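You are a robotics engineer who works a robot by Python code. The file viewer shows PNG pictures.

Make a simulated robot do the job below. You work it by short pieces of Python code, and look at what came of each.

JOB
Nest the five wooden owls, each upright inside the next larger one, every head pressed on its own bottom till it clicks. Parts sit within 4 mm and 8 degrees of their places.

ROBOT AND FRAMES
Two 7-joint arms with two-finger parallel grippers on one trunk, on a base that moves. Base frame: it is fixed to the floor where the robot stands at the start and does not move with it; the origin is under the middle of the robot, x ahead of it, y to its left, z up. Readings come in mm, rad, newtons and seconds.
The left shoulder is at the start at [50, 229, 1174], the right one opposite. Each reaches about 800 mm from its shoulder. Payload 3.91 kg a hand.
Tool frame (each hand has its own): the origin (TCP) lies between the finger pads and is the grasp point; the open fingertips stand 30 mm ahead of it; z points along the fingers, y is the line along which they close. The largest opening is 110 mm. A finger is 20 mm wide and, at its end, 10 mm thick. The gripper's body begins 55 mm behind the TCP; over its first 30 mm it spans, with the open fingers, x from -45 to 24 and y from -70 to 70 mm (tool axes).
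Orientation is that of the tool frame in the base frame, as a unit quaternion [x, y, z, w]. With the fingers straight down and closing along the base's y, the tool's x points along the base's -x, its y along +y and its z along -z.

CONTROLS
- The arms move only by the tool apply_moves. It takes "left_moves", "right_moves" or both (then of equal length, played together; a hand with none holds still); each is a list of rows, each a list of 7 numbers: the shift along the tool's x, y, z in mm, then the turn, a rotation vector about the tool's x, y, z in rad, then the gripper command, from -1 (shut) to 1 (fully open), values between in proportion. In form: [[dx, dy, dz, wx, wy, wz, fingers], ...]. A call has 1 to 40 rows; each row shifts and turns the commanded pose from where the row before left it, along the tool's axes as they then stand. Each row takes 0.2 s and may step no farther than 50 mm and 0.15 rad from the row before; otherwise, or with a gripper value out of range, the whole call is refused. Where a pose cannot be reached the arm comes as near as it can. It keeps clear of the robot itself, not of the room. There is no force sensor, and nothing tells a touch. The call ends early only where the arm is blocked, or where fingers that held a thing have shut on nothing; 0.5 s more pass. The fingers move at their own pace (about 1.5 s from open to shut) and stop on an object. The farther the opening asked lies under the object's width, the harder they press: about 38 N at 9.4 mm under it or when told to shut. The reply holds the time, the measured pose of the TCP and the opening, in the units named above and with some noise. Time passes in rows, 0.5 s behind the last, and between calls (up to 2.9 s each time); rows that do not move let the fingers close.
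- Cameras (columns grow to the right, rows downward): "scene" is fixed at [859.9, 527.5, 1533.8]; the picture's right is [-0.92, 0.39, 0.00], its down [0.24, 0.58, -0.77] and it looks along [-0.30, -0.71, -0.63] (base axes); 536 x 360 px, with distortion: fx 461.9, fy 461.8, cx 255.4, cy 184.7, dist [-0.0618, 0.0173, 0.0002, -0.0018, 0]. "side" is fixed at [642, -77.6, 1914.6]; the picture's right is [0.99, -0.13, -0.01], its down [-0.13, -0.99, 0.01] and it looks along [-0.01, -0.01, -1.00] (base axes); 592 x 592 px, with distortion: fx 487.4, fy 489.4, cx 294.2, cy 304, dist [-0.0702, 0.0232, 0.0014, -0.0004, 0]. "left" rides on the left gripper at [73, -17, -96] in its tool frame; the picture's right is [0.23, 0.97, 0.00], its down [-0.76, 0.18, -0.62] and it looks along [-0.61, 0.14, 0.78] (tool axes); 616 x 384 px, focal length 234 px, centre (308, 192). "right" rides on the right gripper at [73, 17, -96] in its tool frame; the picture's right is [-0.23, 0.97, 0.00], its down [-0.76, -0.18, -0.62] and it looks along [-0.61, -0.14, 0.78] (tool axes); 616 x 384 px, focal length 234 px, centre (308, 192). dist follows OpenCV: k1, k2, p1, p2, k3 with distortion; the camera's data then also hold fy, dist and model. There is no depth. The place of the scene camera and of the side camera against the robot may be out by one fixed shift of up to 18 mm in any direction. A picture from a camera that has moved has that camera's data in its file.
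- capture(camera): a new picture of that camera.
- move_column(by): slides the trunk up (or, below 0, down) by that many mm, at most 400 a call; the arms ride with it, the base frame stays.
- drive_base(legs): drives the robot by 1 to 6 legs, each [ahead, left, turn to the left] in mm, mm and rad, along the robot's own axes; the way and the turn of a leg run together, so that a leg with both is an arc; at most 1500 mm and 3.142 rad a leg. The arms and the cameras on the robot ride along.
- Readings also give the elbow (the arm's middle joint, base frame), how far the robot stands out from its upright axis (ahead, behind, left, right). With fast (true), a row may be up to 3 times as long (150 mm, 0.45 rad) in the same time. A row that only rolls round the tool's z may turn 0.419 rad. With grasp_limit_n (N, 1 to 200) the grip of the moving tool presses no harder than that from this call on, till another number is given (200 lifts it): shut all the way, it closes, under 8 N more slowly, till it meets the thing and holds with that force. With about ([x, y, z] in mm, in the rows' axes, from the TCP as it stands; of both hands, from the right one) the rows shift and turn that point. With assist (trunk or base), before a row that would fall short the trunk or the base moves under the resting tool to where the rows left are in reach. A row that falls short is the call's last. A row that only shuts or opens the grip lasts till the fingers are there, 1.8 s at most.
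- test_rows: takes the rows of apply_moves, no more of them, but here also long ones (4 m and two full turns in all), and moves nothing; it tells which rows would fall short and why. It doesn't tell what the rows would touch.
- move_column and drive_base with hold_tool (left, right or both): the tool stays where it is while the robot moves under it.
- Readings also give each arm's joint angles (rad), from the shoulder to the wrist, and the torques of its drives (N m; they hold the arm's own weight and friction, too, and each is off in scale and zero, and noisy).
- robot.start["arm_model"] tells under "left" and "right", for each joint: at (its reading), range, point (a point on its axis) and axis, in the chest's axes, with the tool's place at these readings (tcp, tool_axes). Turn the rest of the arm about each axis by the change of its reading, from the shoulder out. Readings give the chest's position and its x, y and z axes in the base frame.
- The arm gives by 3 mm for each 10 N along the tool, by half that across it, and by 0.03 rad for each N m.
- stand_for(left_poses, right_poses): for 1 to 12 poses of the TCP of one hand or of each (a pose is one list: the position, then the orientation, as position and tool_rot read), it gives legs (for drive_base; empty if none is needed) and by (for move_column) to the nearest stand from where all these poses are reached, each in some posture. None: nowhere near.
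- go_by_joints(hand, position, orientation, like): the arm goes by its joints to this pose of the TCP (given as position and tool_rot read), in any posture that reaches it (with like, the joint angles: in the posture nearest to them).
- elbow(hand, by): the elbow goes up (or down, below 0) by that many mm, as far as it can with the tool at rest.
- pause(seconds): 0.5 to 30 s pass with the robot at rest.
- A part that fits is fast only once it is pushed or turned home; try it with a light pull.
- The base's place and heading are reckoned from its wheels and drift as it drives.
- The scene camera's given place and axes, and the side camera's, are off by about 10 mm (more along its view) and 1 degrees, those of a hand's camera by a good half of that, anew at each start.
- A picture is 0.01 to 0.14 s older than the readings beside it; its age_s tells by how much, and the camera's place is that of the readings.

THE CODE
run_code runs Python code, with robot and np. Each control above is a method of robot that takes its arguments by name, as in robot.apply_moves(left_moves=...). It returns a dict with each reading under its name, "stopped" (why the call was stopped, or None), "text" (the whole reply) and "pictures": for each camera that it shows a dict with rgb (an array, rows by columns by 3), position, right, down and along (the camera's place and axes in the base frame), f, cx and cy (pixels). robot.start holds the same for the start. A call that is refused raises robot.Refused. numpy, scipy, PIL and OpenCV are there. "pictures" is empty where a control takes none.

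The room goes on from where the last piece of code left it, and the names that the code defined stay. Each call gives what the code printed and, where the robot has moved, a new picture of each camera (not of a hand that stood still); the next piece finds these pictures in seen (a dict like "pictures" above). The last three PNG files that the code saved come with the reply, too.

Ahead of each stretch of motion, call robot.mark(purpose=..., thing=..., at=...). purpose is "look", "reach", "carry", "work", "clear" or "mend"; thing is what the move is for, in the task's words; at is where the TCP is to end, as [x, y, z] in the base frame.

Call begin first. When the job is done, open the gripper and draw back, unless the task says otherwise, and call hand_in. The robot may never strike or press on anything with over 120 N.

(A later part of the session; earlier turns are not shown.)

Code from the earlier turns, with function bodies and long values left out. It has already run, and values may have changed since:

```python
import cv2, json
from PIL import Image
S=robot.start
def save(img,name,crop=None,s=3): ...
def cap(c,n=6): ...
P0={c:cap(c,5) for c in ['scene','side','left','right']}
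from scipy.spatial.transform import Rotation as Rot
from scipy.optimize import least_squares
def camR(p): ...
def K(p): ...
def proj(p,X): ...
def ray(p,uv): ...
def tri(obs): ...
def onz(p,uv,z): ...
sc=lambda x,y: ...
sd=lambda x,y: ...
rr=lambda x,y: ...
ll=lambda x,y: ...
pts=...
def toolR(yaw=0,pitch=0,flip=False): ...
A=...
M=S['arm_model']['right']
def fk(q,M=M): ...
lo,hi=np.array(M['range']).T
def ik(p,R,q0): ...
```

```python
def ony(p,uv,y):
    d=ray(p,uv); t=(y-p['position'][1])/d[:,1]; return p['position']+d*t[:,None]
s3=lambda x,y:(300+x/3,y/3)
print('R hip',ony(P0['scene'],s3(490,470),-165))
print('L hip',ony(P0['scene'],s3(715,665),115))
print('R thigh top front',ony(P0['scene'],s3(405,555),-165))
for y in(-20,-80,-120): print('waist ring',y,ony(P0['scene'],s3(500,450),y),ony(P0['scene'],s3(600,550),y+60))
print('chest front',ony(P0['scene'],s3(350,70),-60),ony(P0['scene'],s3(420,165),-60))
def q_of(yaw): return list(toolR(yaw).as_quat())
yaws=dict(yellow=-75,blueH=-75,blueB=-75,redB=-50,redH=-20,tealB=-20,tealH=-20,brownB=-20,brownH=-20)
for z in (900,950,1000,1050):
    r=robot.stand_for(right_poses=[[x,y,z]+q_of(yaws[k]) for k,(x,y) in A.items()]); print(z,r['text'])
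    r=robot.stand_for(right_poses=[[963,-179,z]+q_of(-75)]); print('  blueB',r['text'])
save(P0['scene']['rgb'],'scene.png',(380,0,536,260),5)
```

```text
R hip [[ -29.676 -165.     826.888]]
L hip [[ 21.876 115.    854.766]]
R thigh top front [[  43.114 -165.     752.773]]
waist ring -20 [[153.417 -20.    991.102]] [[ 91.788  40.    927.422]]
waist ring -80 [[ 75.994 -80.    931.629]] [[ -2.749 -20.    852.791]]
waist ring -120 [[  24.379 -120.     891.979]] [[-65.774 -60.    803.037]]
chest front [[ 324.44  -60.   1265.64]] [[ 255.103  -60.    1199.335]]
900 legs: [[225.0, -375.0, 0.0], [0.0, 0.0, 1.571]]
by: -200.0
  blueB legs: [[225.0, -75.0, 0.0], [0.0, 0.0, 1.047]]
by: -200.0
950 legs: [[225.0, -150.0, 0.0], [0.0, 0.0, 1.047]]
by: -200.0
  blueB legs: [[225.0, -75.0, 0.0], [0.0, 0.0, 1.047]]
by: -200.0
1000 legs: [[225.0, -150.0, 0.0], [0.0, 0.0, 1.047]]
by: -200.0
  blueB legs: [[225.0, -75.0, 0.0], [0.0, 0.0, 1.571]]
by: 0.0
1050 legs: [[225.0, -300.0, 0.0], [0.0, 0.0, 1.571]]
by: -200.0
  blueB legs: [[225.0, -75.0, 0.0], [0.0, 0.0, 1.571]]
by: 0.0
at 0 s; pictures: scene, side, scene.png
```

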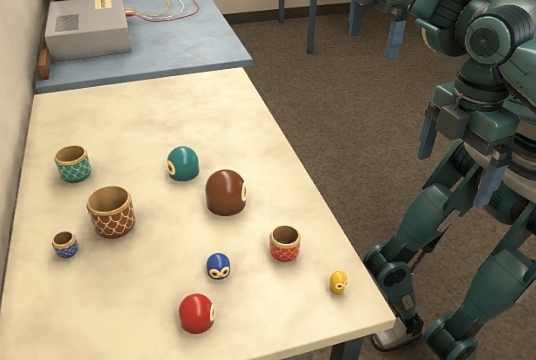

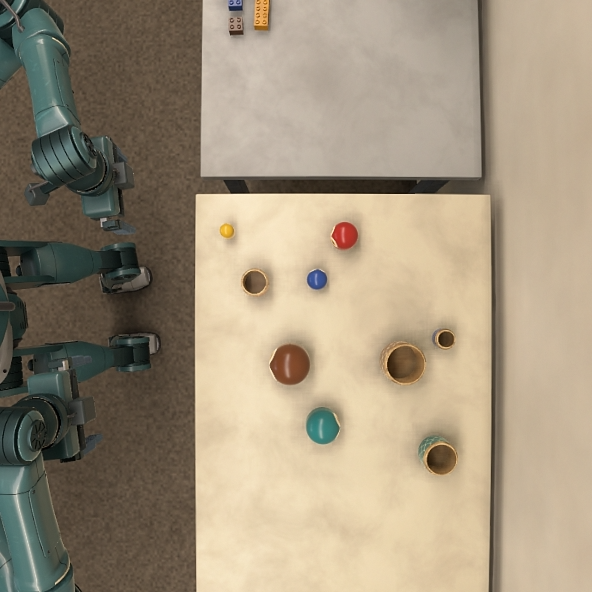

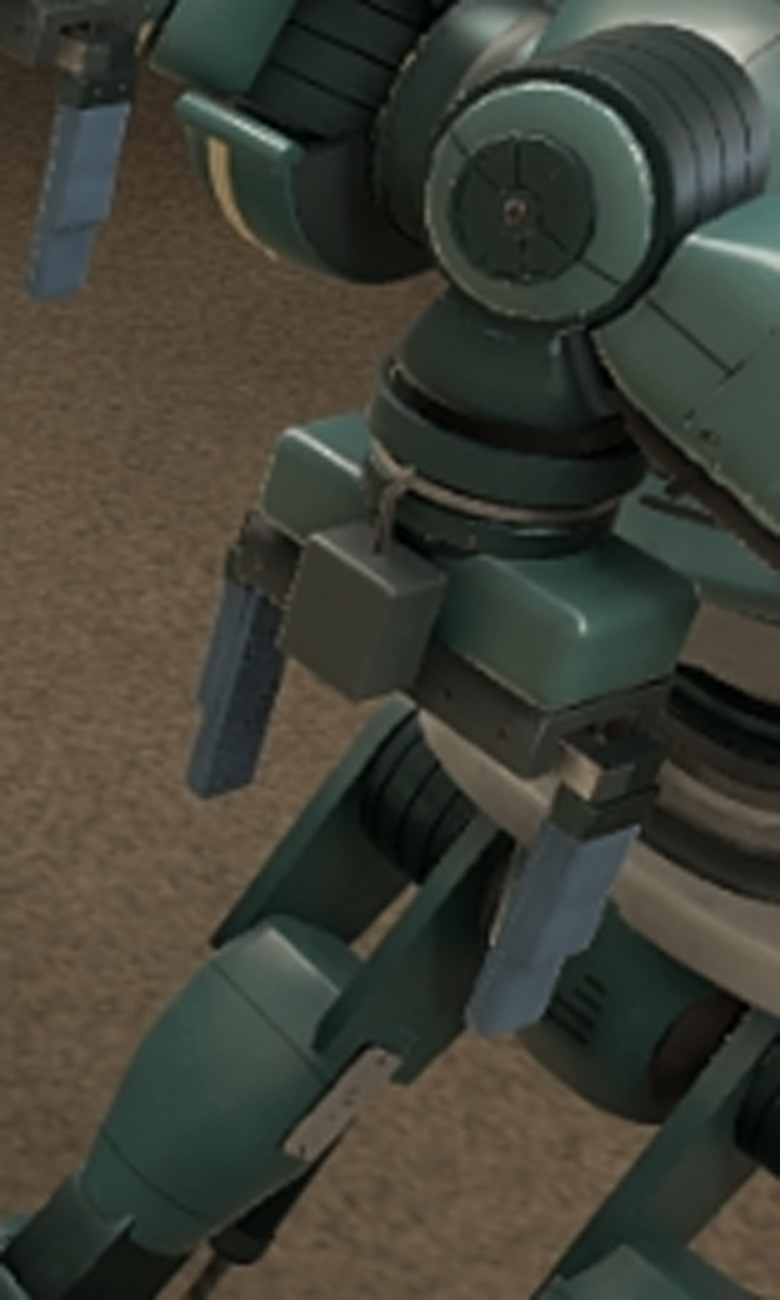

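```python
def rows_from(p0,R0,poses,g):
    rows=[];p=np.array(p0,float);R=R0
    for i,(p1,R1) in enumerate(poses):
        d=R.inv().apply(np.array(p1,float)-p);w=(R.inv()*R1).as_rotvec()
        rows.append([*map(float,d),*map(float,w),float(g[i] if np.ndim(g) else g)]);p=np.array(p1,float);R=R1
    return rows
bx,by,h=238,-50,32
Rb=Rot.from_euler('z',h,degrees=True)
for seq in (['yellow','blueB','blueH'],['redB','redH','tealB'],['tealH','brownB','brownH']):
    poses=[]
    for k in seq:
        for z in(1010,880,1010):
            poses.append((Rb.inv().apply(np.array([*A[k],z])-[bx,by,0]),Rb.inv()*toolR(yaws[k])))
    r=robot.test_rows(right_moves=rows_from(S['right_position'],Rot.from_quat(S['right_tool_rot']),poses,1))
    print(seq,r['text'])
```

```text
['yellow', 'blueB', 'blueH'] every row is in reach
['redB', 'redH', 'tealB'] every row is in reach
['tealH', 'brownB', 'brownH'] right hand would fall short: row 8, 9 (row 8: joint 4 at its end (1 is at the shoulder); short by 121.0 mm and 0.0 rad; another posture of the arm reaches the last pose; with assist the robot looks for a place from which the rows are in reach)
at 0 s; pictures: scene, side
```

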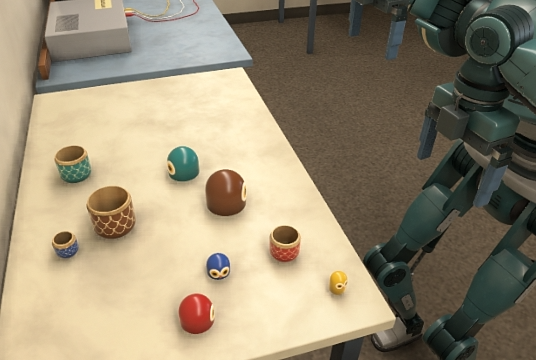

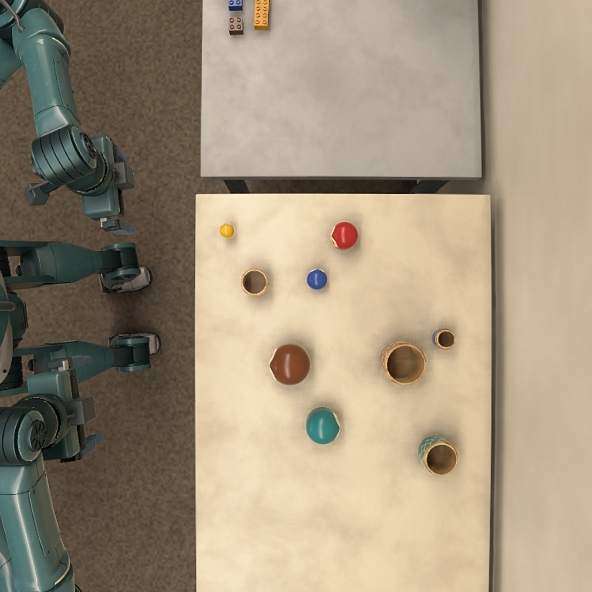

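```python
for bx,by,h in [(234,-80,32),(231,-95,32),(229,-110,33)]:
    Rb=Rot.from_euler('z',h,degrees=True)
    for seq in (['yellow','blueB','blueH'],['redB','redH','tealB'],['tealH','brownB','brownH']):
        poses=[]
        for k in seq:
            for z in(1010,875,1010):
                poses.append((Rb.inv().apply(np.array([*A[k],z])+([12,0,0] if k=='blueB' else 0)-[bx,by,0]),Rb.inv()*toolR(yaws[k])))
        r=robot.test_rows(right_moves=rows_from(S['right_position'],Rot.from_quat(S['right_tool_rot']),poses,1))
        print(bx,by,h,seq,r['text'])
```

```text
234 -80 32 ['yellow', 'blueB', 'blueH'] every row is in reach
234 -80 32 ['redB', 'redH', 'tealB'] every row is in reach
234 -80 32 ['tealH', 'brownB', 'brownH'] every row is in reach
231 -95 32 ['yellow', 'blueB', 'blueH'] every row is in reach
231 -95 32 ['redB', 'redH', 'tealB'] every row is in reach
231 -95 32 ['tealH', 'brownB', 'brownH'] every row is in reach
229 -110 33 ['yellow', 'blueB', 'blueH'] every row is in reach
229 -110 33 ['redB', 'redH', 'tealB'] every row is in reach
229 -110 33 ['tealH', 'brownB', 'brownH'] every row is in reach
at 0 s; pictures: scene, side
```

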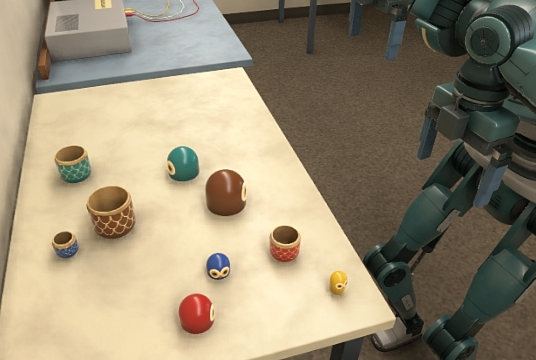

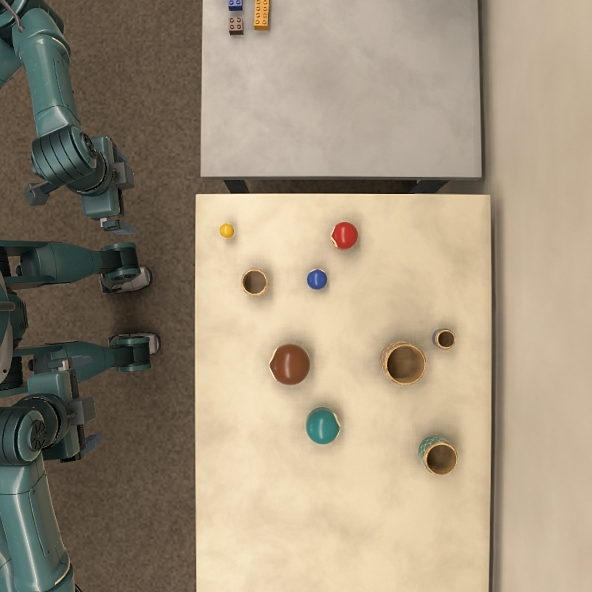

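```python
th=np.radians(32)
V=np.array([[np.sin(th)/th,-(1-np.cos(th))/th],[(1-np.cos(th))/th,np.sin(th)/th]])
a,l=np.linalg.solve(V,[232,-88])
robot.mark(purpose='reach',thing='smallest (yellow) owl',at=[526,114,890])
last=robot.drive_base(legs=[[float(a),float(l),float(th)]])
print(last['text'])
```

```text
t: 2.3
left_position: [472.1, 251.6, 1121.2]
left_tool_rot: [-0.279, 0.96, 0.0, 0.0]
left_width: 109.9
left_joint angles: [1.609, 0.717, -1.15, 1.976, -1.356, 1.965, -1.831]
left_joint torques: [11.9, 1.35, 5.76, 0.82, 0.06, 0.02, 0.01]
left_elbow: [254.6, 423.8, 1191.9]
right_position: [580.6, -63.0, 1188.2]
right_tool_rot: [-0.278, 0.96, 0.0, 0.0]
right_width: 110.0
right_joint angles: [1.965, 0.808, -1.262, 2.103, -1.004, 1.913, -1.702]
right_joint torques: [10.16, -0.59, 4.5, -2.64, 0.01, -0.06, -0.06]
right_elbow: [685.1, -324.5, 1269.1]
trunk travel left (down, up): [-394.0, 109.0]
robot x, y, heading: [227.1, -88.7, 0.561]
stands out: [430.0, 295.0, 487.0, 506.0]
chest position: [230.7, -88.6, 1174.5]
chest axes: [[0.8455, 0.5341, -0.0002], [-0.5341, 0.8455, 0.0001], [0.0002, 0.0, 1.0]]
at 2 s; pictures: scene, right, left, side
```

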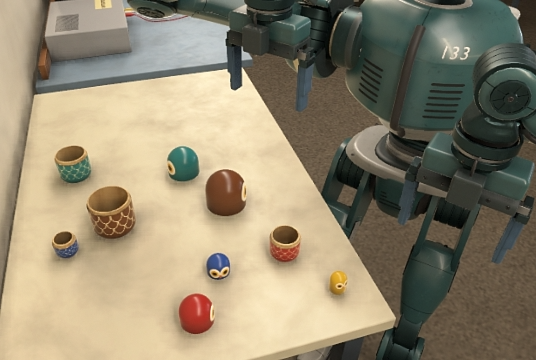

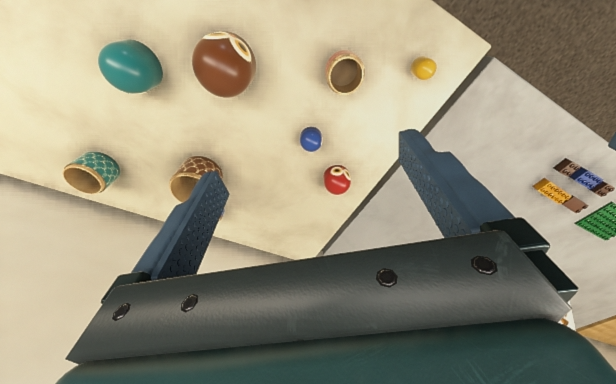

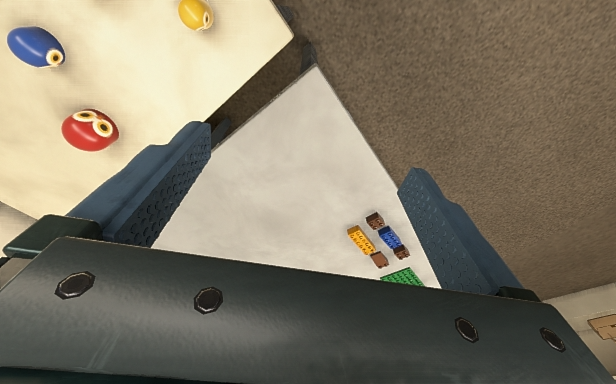

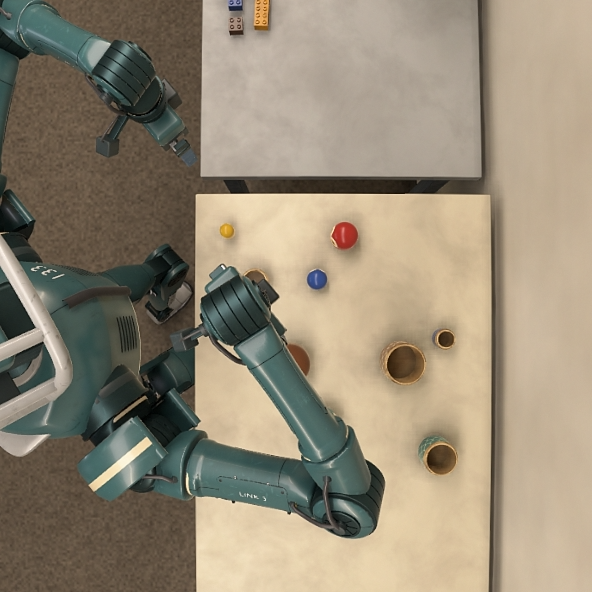

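```python
P1={c:cap(c,3) for c in ['scene','side','left','right']}
for nm,P,rd in(('0',P0,S),('1',P1,last)):
  for c in('left','right'):
    p=P[c];Rt=Rot.from_quat(rd[c+'_tool_rot'])
    print(nm,c,p['position'],Rt.inv().apply(p['position']-rd[c+'_position']),p['right'],p['down'],p['along'])
print(seen['right']['position'],seen['right']['along'])
save(P1['right']['rgb'],'r.png',(50,20,270,220),6)
save(P1['right']['rgb'],'r2.png',(280,30,460,210),7)
save(P1['left']['rgb'],'l.png',(0,0,240,170),5)
```

```text
0 left [ 313.3  141.3 1217.2] [ 72.  -16.7 -96.4] [-0.228  0.974 -0.001] [0.761 0.179 0.623] [ 0.607  0.141 -0.782]
0 right [ 238.3 -148.4 1284.9] [ 73.529  16.649 -97.62 ] [ 0.227  0.974 -0.   ] [ 0.761 -0.178  0.624] [ 0.607 -0.142 -0.782]
1 left [ 419.4  196.6 1217.2] [ 73.97  -18.187 -96.   ] [-0.712  0.702  0.   ] [0.549 0.557 0.624] [ 0.438  0.445 -0.782]
1 right [ 510.1  -85.9 1285.4] [ 71.828  18.316 -97.2  ] [-0.328  0.945 -0.001] [0.739 0.257 0.624] [ 0.589  0.204 -0.782]
[ 510.1  -85.9 1285.4] [ 0.589  0.204 -0.782]
at 2 s; pictures: r.png, r2.png, l.png
```

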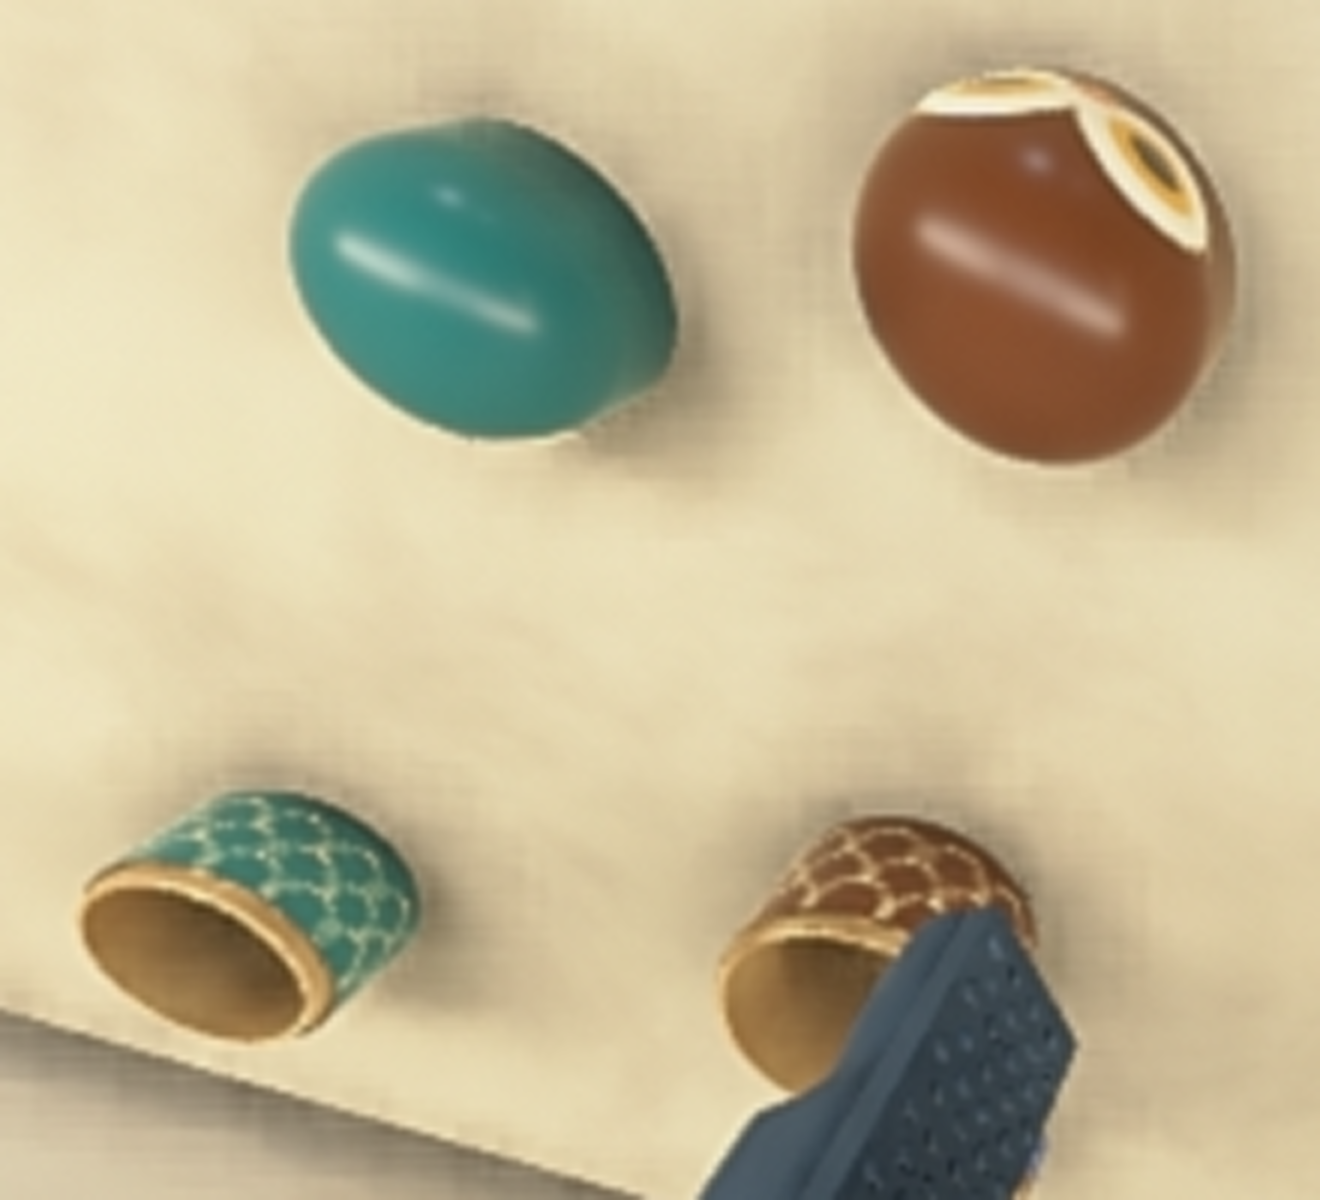

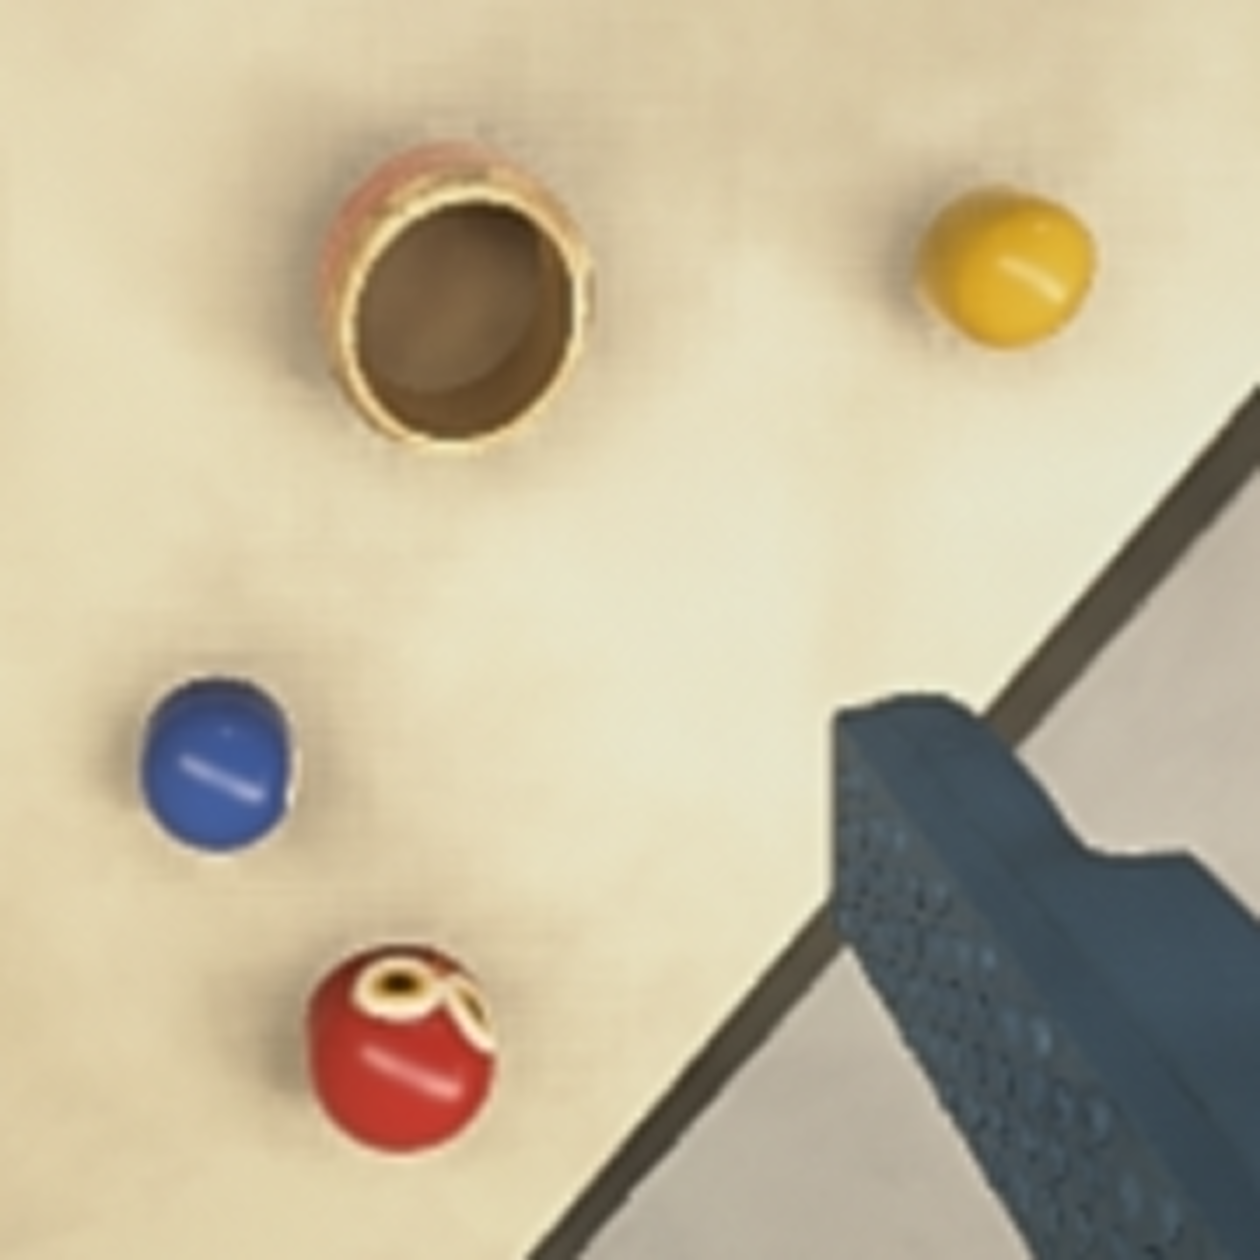

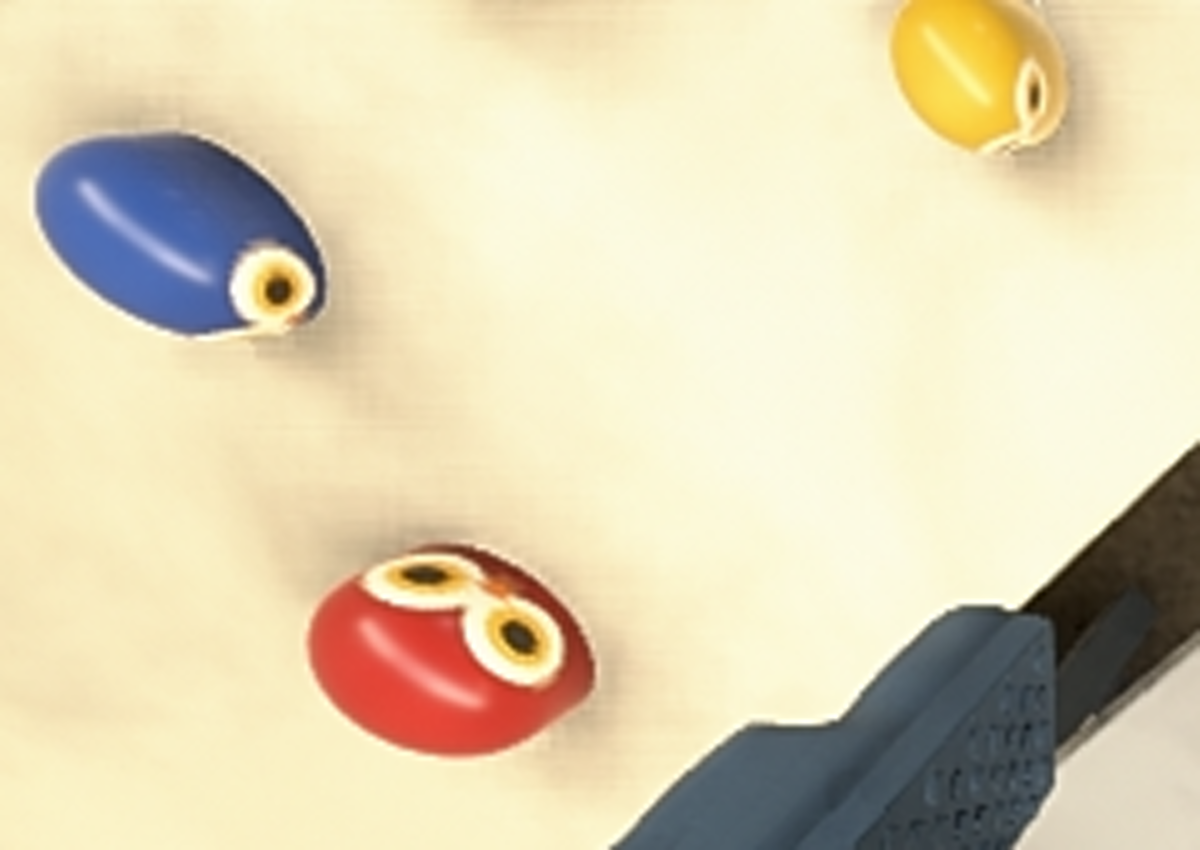

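```python
from scipy.ndimage import map_coordinates, gaussian_filter1d
cols=['blue','red','teal','brown']
par={};pri={}
def addp(n,v,s): par[n]=np.array(v,float).ravel(); pri[n]=(par[n].copy(),np.ones(len(par[n]))*np.array(s,float))
addp('zt',[835],30)
for c in('scene','side'): addp('c_'+c,[0]*6,[15,15,15,.02,.02,.02])
for c in('left','right'): addp('c_'+c,[0]*6,[4,4,6,.01,.01,.01])
for c in('scene','side','left','right'): addp('b_'+c,[0],0.2)
addp('odo',[0,0,0],[5,5,.01])
for k,v in A.items(): addp('p_'+k,v,50)
R0=dict(blue=22,red=29,teal=36,brown=43)
for c in cols:
    R=R0[c];addp('R_'+c,[R],5);addp('H_'+c,[R*.85,R*.9],10);addp('B_'+c,[R*1.6,R*1.6+6,R-5],10)
addp('R_yellow',[15.5],5);addp('H_yellow',[35,15],10)
addp('ch',[2.0],2)
def camfix(v,par):
    p=v['p'];c=v['cam'];d=par['c_'+c];R=v.setdefault('R',camR(p));pos=p['position']+R.T@d[:3];R=Rot.from_rotvec(d[3:]).as_matrix()@R
    if v.get('odo'):
        o=par['odo'];Rz=Rot.from_rotvec([0,0,o[2]]).as_matrix();pos=Rz@pos+[o[0],o[1],0];R=R@Rz.T
    if 'n_'+v['name'] in par:
        o=par['n_'+v['name']];pos=pos+o[:3];R=Rot.from_rotvec(o[3:]).as_matrix()@R
    return pos,R
def prj(v,cf,X):
    p=v['p'];c=(X-cf[0])@cf[1].T
    x=c[:,0]/c[:,2]; y=c[:,1]/c[:,2]
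    if 'dist' in p:
        k1,k2,p1,p2,k3=p['dist']; r2=x*x+y*y; d=1+k1*r2+k2*r2*r2
        x,y=x*d+2*p1*x*y+p2*(r2+2*x*x), y*d+p1*(r2+2*y*y)+2*p2*x*y
    return np.c_[x*p['f']+p['cx']-.5, y*p.get('fy',p['f'])+p['cy']-.5]
def colof(k): return k if k=='yellow' else k[:-1]
def profile(k,feat,t,par):
    c=colof(k);R=par['R_'+c][0];ch=par['ch'][0]
    if feat=='rim': B=par['B_'+c];return np.full(len(t),B[2]),np.full(len(t),B[1])
    if k[-1]=='B':
        B=par['B_'+c]
        return np.interp(t,[-2,-1,0],[R-ch,R,R]),np.interp(t,[-2,-1,0],[0,ch,B[0]])
    Hc,Hd=par['H_'+c];c0=ch if k=='yellow' else 0
    r=np.where(t<0,np.interp(t,[-2,-1,0],[R-c0,R,R]),R*np.cos(t));z=np.where(t<0,np.interp(t,[-2,-1,0],[0,c0,Hc]),Hc+Hd*np.sin(t))
    return r,z
def mpts(k,feat,phi,t,par,v=None):
    r,z=profile(k,feat,t,par)
    L=np.c_[r*np.cos(phi),r*np.sin(phi),z]
    if v is not None and k in v.get('pose',{}): return v['pose'][k](L,par)
    xy=par['p_'+k]
    return L+[xy[0],xy[1],par['zt'][0]]
def contour(v,k,feat,par,step=1.5):
    cf=camfix(v,par)
    if feat=='rim':
        ph=np.linspace(0,2*np.pi,60,endpoint=False);U=prj(v,cf,mpts(k,feat,ph,ph*0,par,v))
        n=int(np.clip(np.linalg.norm(np.diff(U,axis=0),axis=1).sum()/step,20,160))
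        ph=np.linspace(0,2*np.pi,n,endpoint=False);t=ph*0
    else:
        ts=np.r_[-2,-1,0] if k[-1]=='B' else np.r_[-2,-1,np.linspace(0,np.pi/2,30)]
        PH,T=np.meshgrid(np.linspace(0,2*np.pi,120,endpoint=False),ts);PH=PH.ravel();T=T.ravel()
        U=prj(v,cf,mpts(k,feat,PH,T,par,v));h=cv2.convexHull(U.astype(np.float32),returnPoints=False).ravel();h=np.r_[h,h[0]]
        s=np.r_[0,np.cumsum(np.linalg.norm(np.diff(U[h],axis=0),axis=1))]
        si=np.linspace(0,s[-1],int(np.clip(s[-1]/step,20,160)),endpoint=False)
        ph=np.interp(si,s,np.unwrap(PH[h]));t=np.interp(si,s,T[h])
    U=prj(v,cf,mpts(k,feat,ph,t,par,v));d=np.roll(U,-1,0)-np.roll(U,1,0);N=np.c_[d[:,1],-d[:,0]];N/=np.linalg.norm(N,axis=1,keepdims=True)+1e-9
    if (N*(U-U.mean(0))).sum()<0:N=-N
    return ph,t,U,N
def samp(img,Q): return np.stack([map_coordinates(img[...,i],[Q[...,1],Q[...,0]],order=1,mode='nearest') for i in range(3)],-1)
def measure(v,k,feat,par,w):
    ph,t,U,N=contour(v,k,feat,par);img=v['p']['f32'];H,W=img.shape[:2]
    s=np.arange(-w-3,w+3.01,.125);C=samp(img,U[:,None]+N[:,None]*s[None,:,None])
    G=gaussian_filter1d(C,5,axis=1,order=1)*8
    c=colof(k)
    wt={'yellow':[-.3,-.1,1],'blue':[.7,.6,-.1],'red':[0,.8,.6],'teal':[.9,.3,.1],'brown':[.4,.7,.6]}[c] if feat!='rim' else [.6,.6,.5]
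    g=G@np.array(wt);g[:,np.abs(s)>w]=-1e3;i=g.argmax(1);ar=np.arange(len(i));gm=g[ar,i]
    E=U+N*s[i][:,None];out=C[ar,np.clip(i+18,0,len(s)-1)];inn=C[ar,np.clip(i-14,0,len(s)-1)]
    ok=(gm>9)&(np.abs(s[i])<w-.2)&(E[:,0]>3)&(E[:,0]<W-4)&(E[:,1]>3)&(E[:,1]<H-4)
    r_,g_,b_=inn.T
    if feat=='rim': ok&=(r_>b_*1.3)&(r_>g_)&(g_>.6*r_)
    else:
        ok&=(out[:,0]>90)&(out[:,0]>out[:,2])&(out[:,2]>.6*out[:,0])&(out[:,1]>.8*out[:,0])
        ok&={'yellow':b_<.45*r_,'blue':(b_>1.25*g_)&(b_>1.3*r_),'red':g_<.5*r_,'teal':(g_>1.2*r_)&(g_>b_),'brown':(g_<.68*r_)}[c]
        if k[-1]!='B' and k in v.get('face',face):
            f=v.get('face',face)[k];dphi=np.abs((np.degrees(ph)-f+180)%360-180)
            ok&=~((dphi<65)&(t>-.95)&(t<.5))
    if 'mask' in v: ok&=~v['mask'][np.clip(E[:,1].round().astype(int),0,H-1),np.clip(E[:,0].round().astype(int),0,W-1)]
    return dict(v=v,k=k,feat=feat,ph=ph[ok],t=t[ok],E=E[ok],N=N[ok])
face=dict(yellow=115,blueH=82,redH=178,brownH=172,tealH=-5)
allk=list(A)
views=[dict(name='scene0',cam='scene',p=P0['scene'],objs=allk),dict(name='side0',cam='side',p=P0['side'],objs=allk),
 dict(name='r0',cam='right',p=P0['right'],odo=1,objs=['yellow','blueH','brownH','tealH']),
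 dict(name='l0',cam='left',p=P0['left'],odo=1,objs=['yellow','blueH','redH','brownH']),
 dict(name='r1',cam='right',p=P1['right'],objs=[k for k in allk if k!='blueB']),
 dict(name='l1',cam='left',p=P1['left'],objs=['yellow','blueH','redH'])]
def solve(resf,free,loss='soft_l1',fs=1.0):
    idx=np.cumsum([0]+[len(par[n]) for n in free]);sc_=np.concatenate([pri[n][1] for n in free]);m=np.concatenate([pri[n][0] for n in free])
    def un(x):
        q=dict(par);y=x*sc_+m
        for i,n in enumerate(free):q[n]=y[idx[i]:idx[i+1]]
        return q
    def f(x):
        r=resf(un(x)); r=np.sign(r)*np.sqrt(fs*fs*np.log1p((r/fs)**2)) if loss=='cauchy' else r
        return np.r_[r,x]
    r=least_squares(f,(np.concatenate([par[n] for n in free])-m)/sc_,max_nfev=12,x_scale='jac')
    par.update(un(r.x));cov=np.linalg.inv(r.jac.T@r.jac);sdv=np.sqrt(np.diag(cov))*sc_
    return {n:sdv[idx[i]:idx[i+1]] for i,n in enumerate(free)}
# coarse start from hand-picked centres
r6=lambda x,y:(50+x/6-.4,20+y/6-.4);r7=lambda x,y:(280+x/7-.4,30+y/7-.4)
cobs=[]
vn={'scene':0,'side':1,'right':2,'left':3}
for k,v in pts.items():
    if k!='corner':
        for c,uv in v.items(): cobs.append((vn[c],k.replace('Rim','B'),uv))
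cobs+=[(4,'tealH',r6(484,279)),(4,'brownH',r6(1045,266)),(4,'tealB',r6(194,963)),(4,'redB',r7(465,320)),(4,'yellow',r7(1008,268)),(4,'blueH',r7(217,764)),(4,'redH',r7(401,1048)),(5,'blueH',(36,46.5)),(5,'redH',(90,129.5))]
def cres(q):
    o=[]
    for i,k,uv in cobs:
        z=q['zt'][0]+(q['B_'+colof(k)][1] if k[-1]=='B' else q['H_'+colof(k)].sum()*.45)
        o.append(prj(views[i],camfix(views[i],q),np.array([[*q['p_'+k],z]]))[0]-uv)
    return np.concatenate(o)
solve(cres,[n for n in par if n[0] in 'cpzoB' and n!='ch'],loss=None);print(np.abs(cres(par)).max())
def feats(k): return ['sil','rim'] if k[-1]=='B' else ['sil']
def eres(ms,q,sig=.4):
    cfs={};o=[]
    for m in ms:
        v=m['v']
        if v['name'] not in cfs: cfs[v['name']]=camfix(v,q)
        U=prj(v,cfs[v['name']],mpts(m['k'],m['feat'],m['ph'],m['t'],q,v))
        o.append((((U-m['E'])*m['N']).sum(1)+q['b_'+v['cam']][0])/sig)
    return np.concatenate(o)
extra=[]
def fit(vs,free,ws=(4,2.5,1.5),useextra=True):
    for w in ws:
        ms=[measure(v,k,f,par,w) for v in vs for k in v['objs'] for f in v.get('feats',{}).get(k,feats(k))];ms=[m for m in ms if len(m['t'])>2]
        sdv=solve(lambda q:np.concatenate([eres(ms,q)]+([e(q) for e in extra] if useextra else [])),free,'cauchy',max(1,w/1.5))
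    return ms,sdv
import time;t0=time.time()
ms,sdv=fit(views,list(par));print(time.time()-t0)
def report(sdv):
    for n in sdv: print(n,par[n].round(4) if n[0] in 'con' else par[n].round(1),'+-',sdv[n].round(3 if n[0] in 'con' else 1))
report(sdv)
def overlay(v,ms,name,crop=None,s=4):
    img=v['p']['rgb'];crop=crop or (0,0,img.shape[1],img.shape[0])
    im=cv2.resize(np.ascontiguousarray(img[crop[1]:crop[3],crop[0]:crop[2]]),None,fx=s,fy=s,interpolation=cv2.INTER_CUBIC)
    T=lambda U:((U-crop[:2]+.5)*s-.5)
    for k in v['objs']:
        for f in v.get('feats',{}).get(k,feats(k)):
            cv2.polylines(im,[(T(contour(v,k,f,par)[2])*16).astype(np.int32)],True,(255,0,255),1,cv2.LINE_AA,4)
    for m in ms:
        if m['v'] is v:
            for e in T(m['E']): cv2.circle(im,(int(round(e[0])),int(round(e[1]))),1,(0,255,0),-1)
    Image.fromarray(im).save(name)
for v in views: r=eres([m for m in ms if m['v'] is v],par,1);print(v['name'],len(r),np.median(np.abs(r)).round(2),r.std().round(2))
overlay(views[0],ms,'a.png',(30,120,380,350));overlay(views[1],ms,'b.png',(190,190,500,500));overlay(views[4],ms,'c.png',(50,20,450,220))
```

```text
0.6712219018572796
6.02176308631897
zt [852.9] +- [5.8]
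c_scene [-2.105  3.729  6.134  0.009 -0.011 -0.009] +- [4.691 4.272 6.63  0.001 0.005 0.004]
c_side [ -0.222 -11.569  -2.507  -0.012  -0.011   0.009] +- [4.582 4.105 7.239 0.003 0.003 0.006]
c_left [ 0.798 -0.409  8.871 -0.006  0.009  0.008] +- [2.894 2.73  3.887 0.001 0.004 0.005]
c_right [-2.842  0.984 -5.99  -0.003 -0.003 -0.002] +- [3.157 2.79  3.788 0.001 0.004 0.004]
b_scene [-0.1] +- [0.]
b_side [-0.2] +- [0.1]
b_left [-0.3] +- [0.1]
b_right [-0.2] +- [0.1]
odo [-1.438 -2.82   0.002] +- [2.405 2.099 0.001]
p_yellow [520.9 112.1] +- [3.  2.8]
p_blueH [700.  -15.3] +- [3.9 3.2]
p_redH [769.9  70.2] +- [4.3 3.2]
p_brownH [ 619.6 -186.8] +- [3.7 3.9]
p_tealH [ 672.1 -327.7] +- [4.3 5.1]
p_redB [567.7  -6.2] +- [3.1 2.9]
p_blueB [ 954.3 -175.5] +- [6.  4.7]
p_brownB [ 854.7 -212. ] +- [5.3 4.6]
p_tealB [ 908.1 -419.1] +- [6.2 6.3]
R_blue [21.5] +- [0.3]
H_blue [16.9 20.8] +- [0.7 1. ]
B_blue [35.2 39.8 17.1] +- [10.   0.6  0.2]
R_red [28.3] +- [0.3]
H_red [25.7 25.8] +- [0.8 1.1]
B_red [46.4 50.2 23.9] +- [10.   0.6  0.3]
R_teal [35.3] +- [0.4]
H_teal [31.4 35.2] +- [1.  1.3]
B_teal [57.6 62.5 31.2] +- [10.   0.7  0.4]
R_brown [42.2] +- [0.5]
H_brown [40.3 40.3] +- [1.  1.3]
B_brown [64.3 75.2 38.2] +- [1.7 0.8 0.4]
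R_yellow [14.3] +- [0.2]
H_yellow [32.1 11.4] +- [1.2 2. ]
ch [5.147] +- [0.251]
scene0 496 0.11 0.18
side0 389 0.12 0.26
r0 181 0.13 0.19
l0 159 0.14 0.35
r1 449 0.09 0.23
l1 181 0.1 0.22
at 2 s; pictures: a.png, b.png, c.png
```

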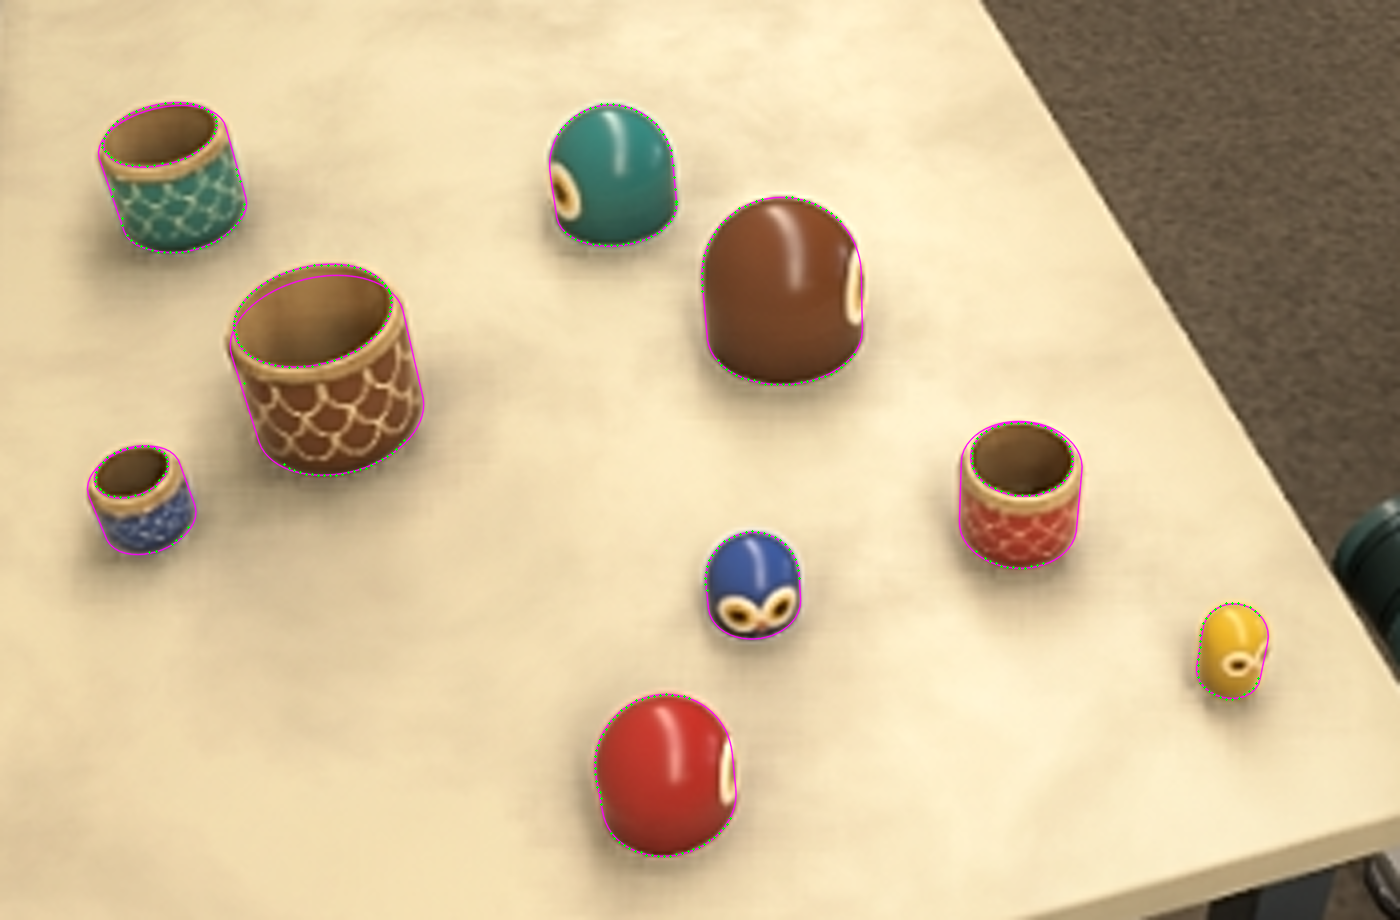

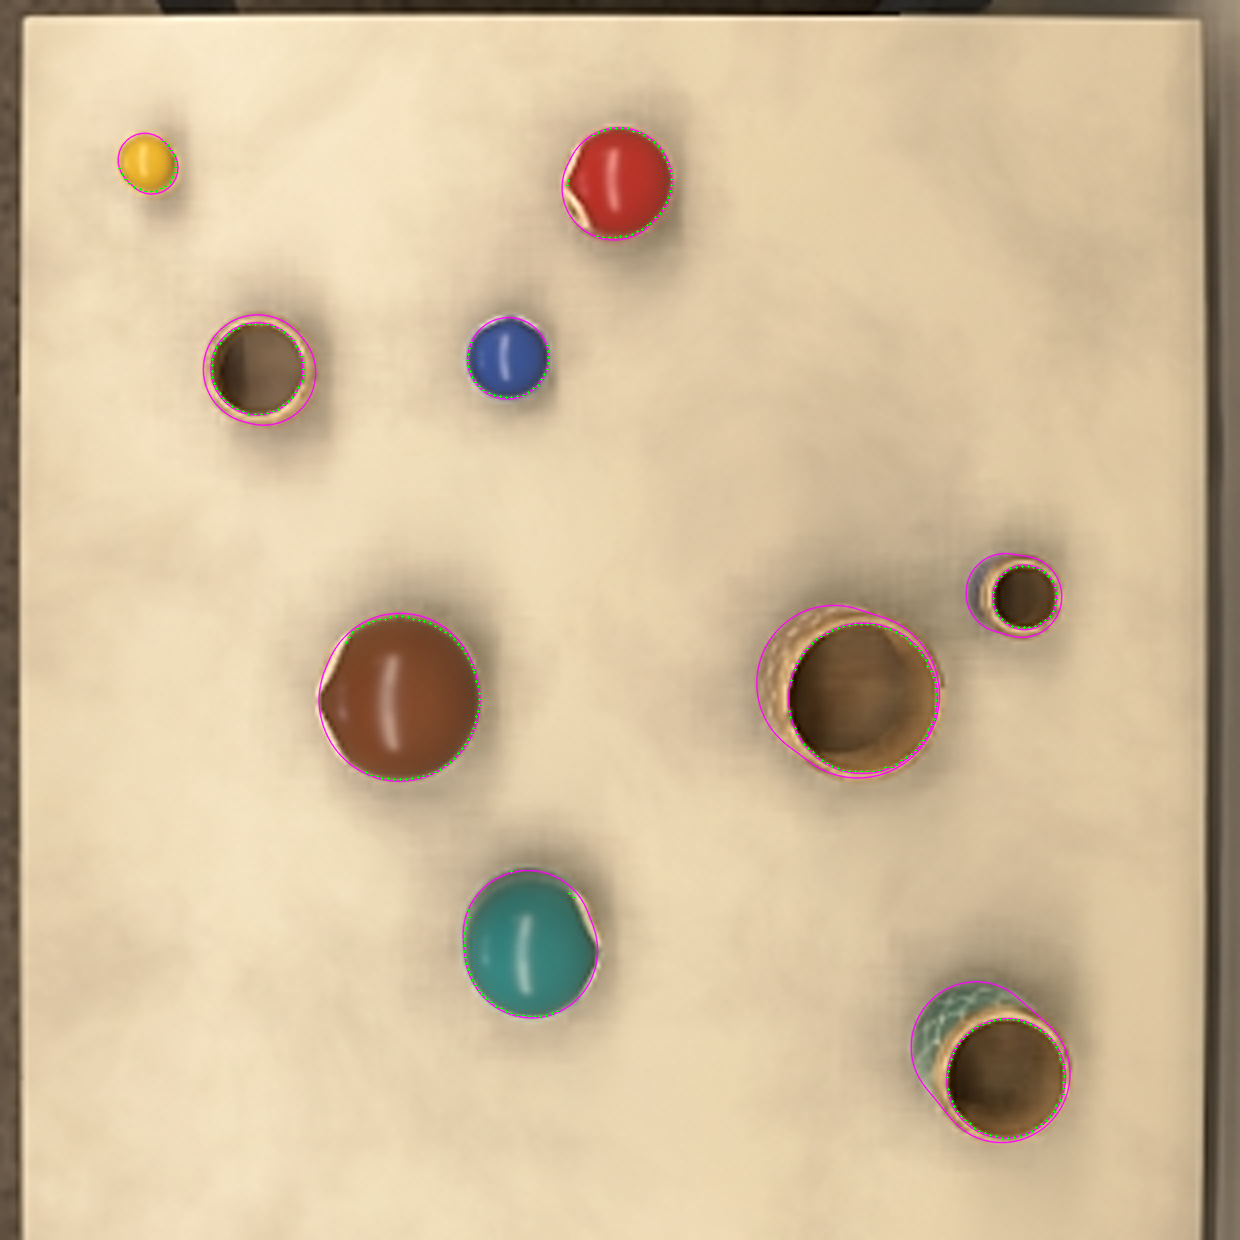

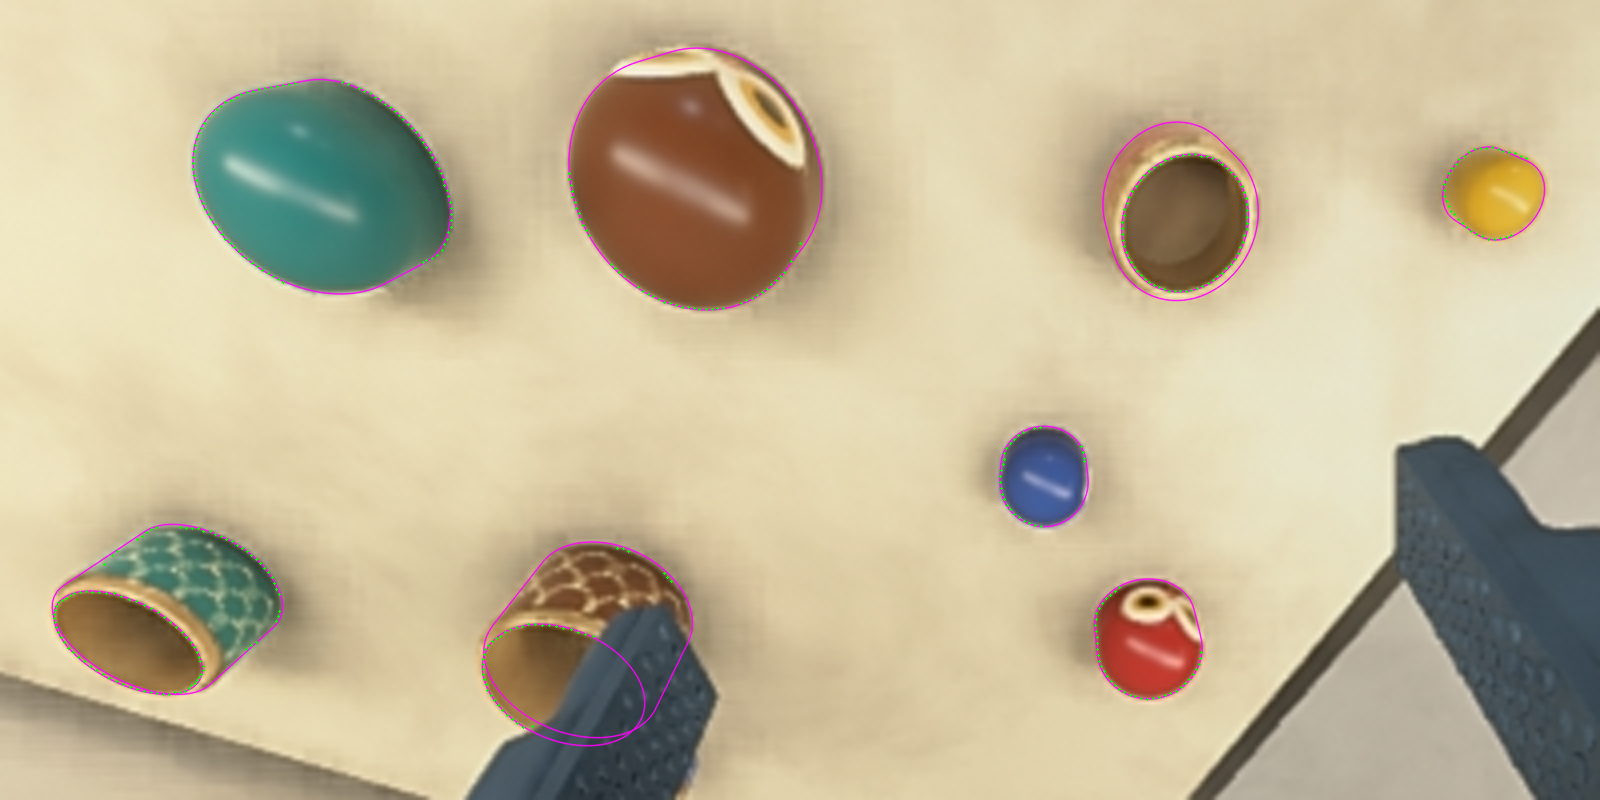

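```python
CAMOFF={'right':np.array([73.0,17.05,-96.5]),'left':np.array([73.0,-17.05,-96.5])}
def nomR(s):
    a=np.arctan2(0.2276,0.9738)*s; e=np.arctan2(0.6235,0.7819)
    r=np.array([-np.sin(a),np.cos(a),0]);u=np.array([np.cos(a),np.sin(a),0])
    al=-u*np.sin(e)+np.array([0,0,np.cos(e)]);return np.array([r,np.cross(al,r),al])
RCT={'right':nomR(1),'left':nomR(-1)}
def toolpose(p,c='right'):
    Rt=camR(p).T@RCT[c];return p['position']-Rt@CAMOFF[c],Rot.from_matrix(Rt)
for P,rd in((P0,S),(P1,last)):
    for c in('left','right'):
        t,R=toolpose(P[c],c);print(c,t,R.as_quat().round(4).tolist(),rd[c+'_position'])
def fingerlines(w):
    L=[]
    for s in(1,-1):
        y=s*w/2
        L.append([(10,y,-40),(10,y,30),(-10,y,30),(-10,y,-40)]);L.append([(10,y,30),(10,y+s*10,30),(10,y+s*10,10)]);L.append([(-10,y,30),(-10,y+s*10,30),(10,y+s*10,30)]);L.append([(-10,y+s*10,30),(-10,y+s*10,10)])
    return [np.array(l,float) for l in L]
def zoom(v,crop,s,lines=(),gam=1):
    img=(255*(v['p']['f32']/255)**gam).astype(np.uint8)
    im=cv2.resize(np.ascontiguousarray(img[crop[1]:crop[3],crop[0]:crop[2]]),None,fx=s,fy=s,interpolation=cv2.INTER_CUBIC)
    for X in lines:
        U=(prj(v,camfix(v,par),X)-crop[:2]+.5)*s-.5
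        cv2.polylines(im,[(U*16).astype(np.int32)],False,(255,0,255),1,cv2.LINE_AA,4)
    return im
t,R=toolpose(P1['right'])
Ls=[R.apply(l)+t for l in fingerlines(110)]
Image.fromarray(np.hstack([zoom(views[4],(120,150,240,290),6,Ls,.6),zoom(views[4],(390,115,520,255),6,Ls,.6)])).save('a.png')
vs1=dict(name='scene1',cam='scene',p=P1['scene'],objs=[])
t2,R2=toolpose(P1['left'],'left');Ls2=[R2.apply(l)+t2 for l in fingerlines(110)]
Image.fromarray(np.hstack([zoom(vs1,(215,20,325,130),6,Ls,.6),zoom(vs1,(390,165,530,275),6,Ls2,.6)])).save('b.png')
```

```text
left [ 386.282  158.275 1120.673] [-0.0004, 1.0, -0.0007, -0.0] [385.3, 158.0, 1120.8]
right [ 311.307 -165.442 1188.404] [-0.0001, 1.0, -0.0, 0.0] [311.6, -165.0, 1187.1]
left [ 472.022  250.042 1120.728] [-0.2779, 0.9606, 0.0002, 0.0001] [472.1, 251.6, 1121.2]
right [ 580.94   -61.361 1188.904] [-0.2781, 0.9605, -0.0003, 0.0] [580.6, -63.0, 1188.2]
at 2 s; pictures: a.png, b.png
```

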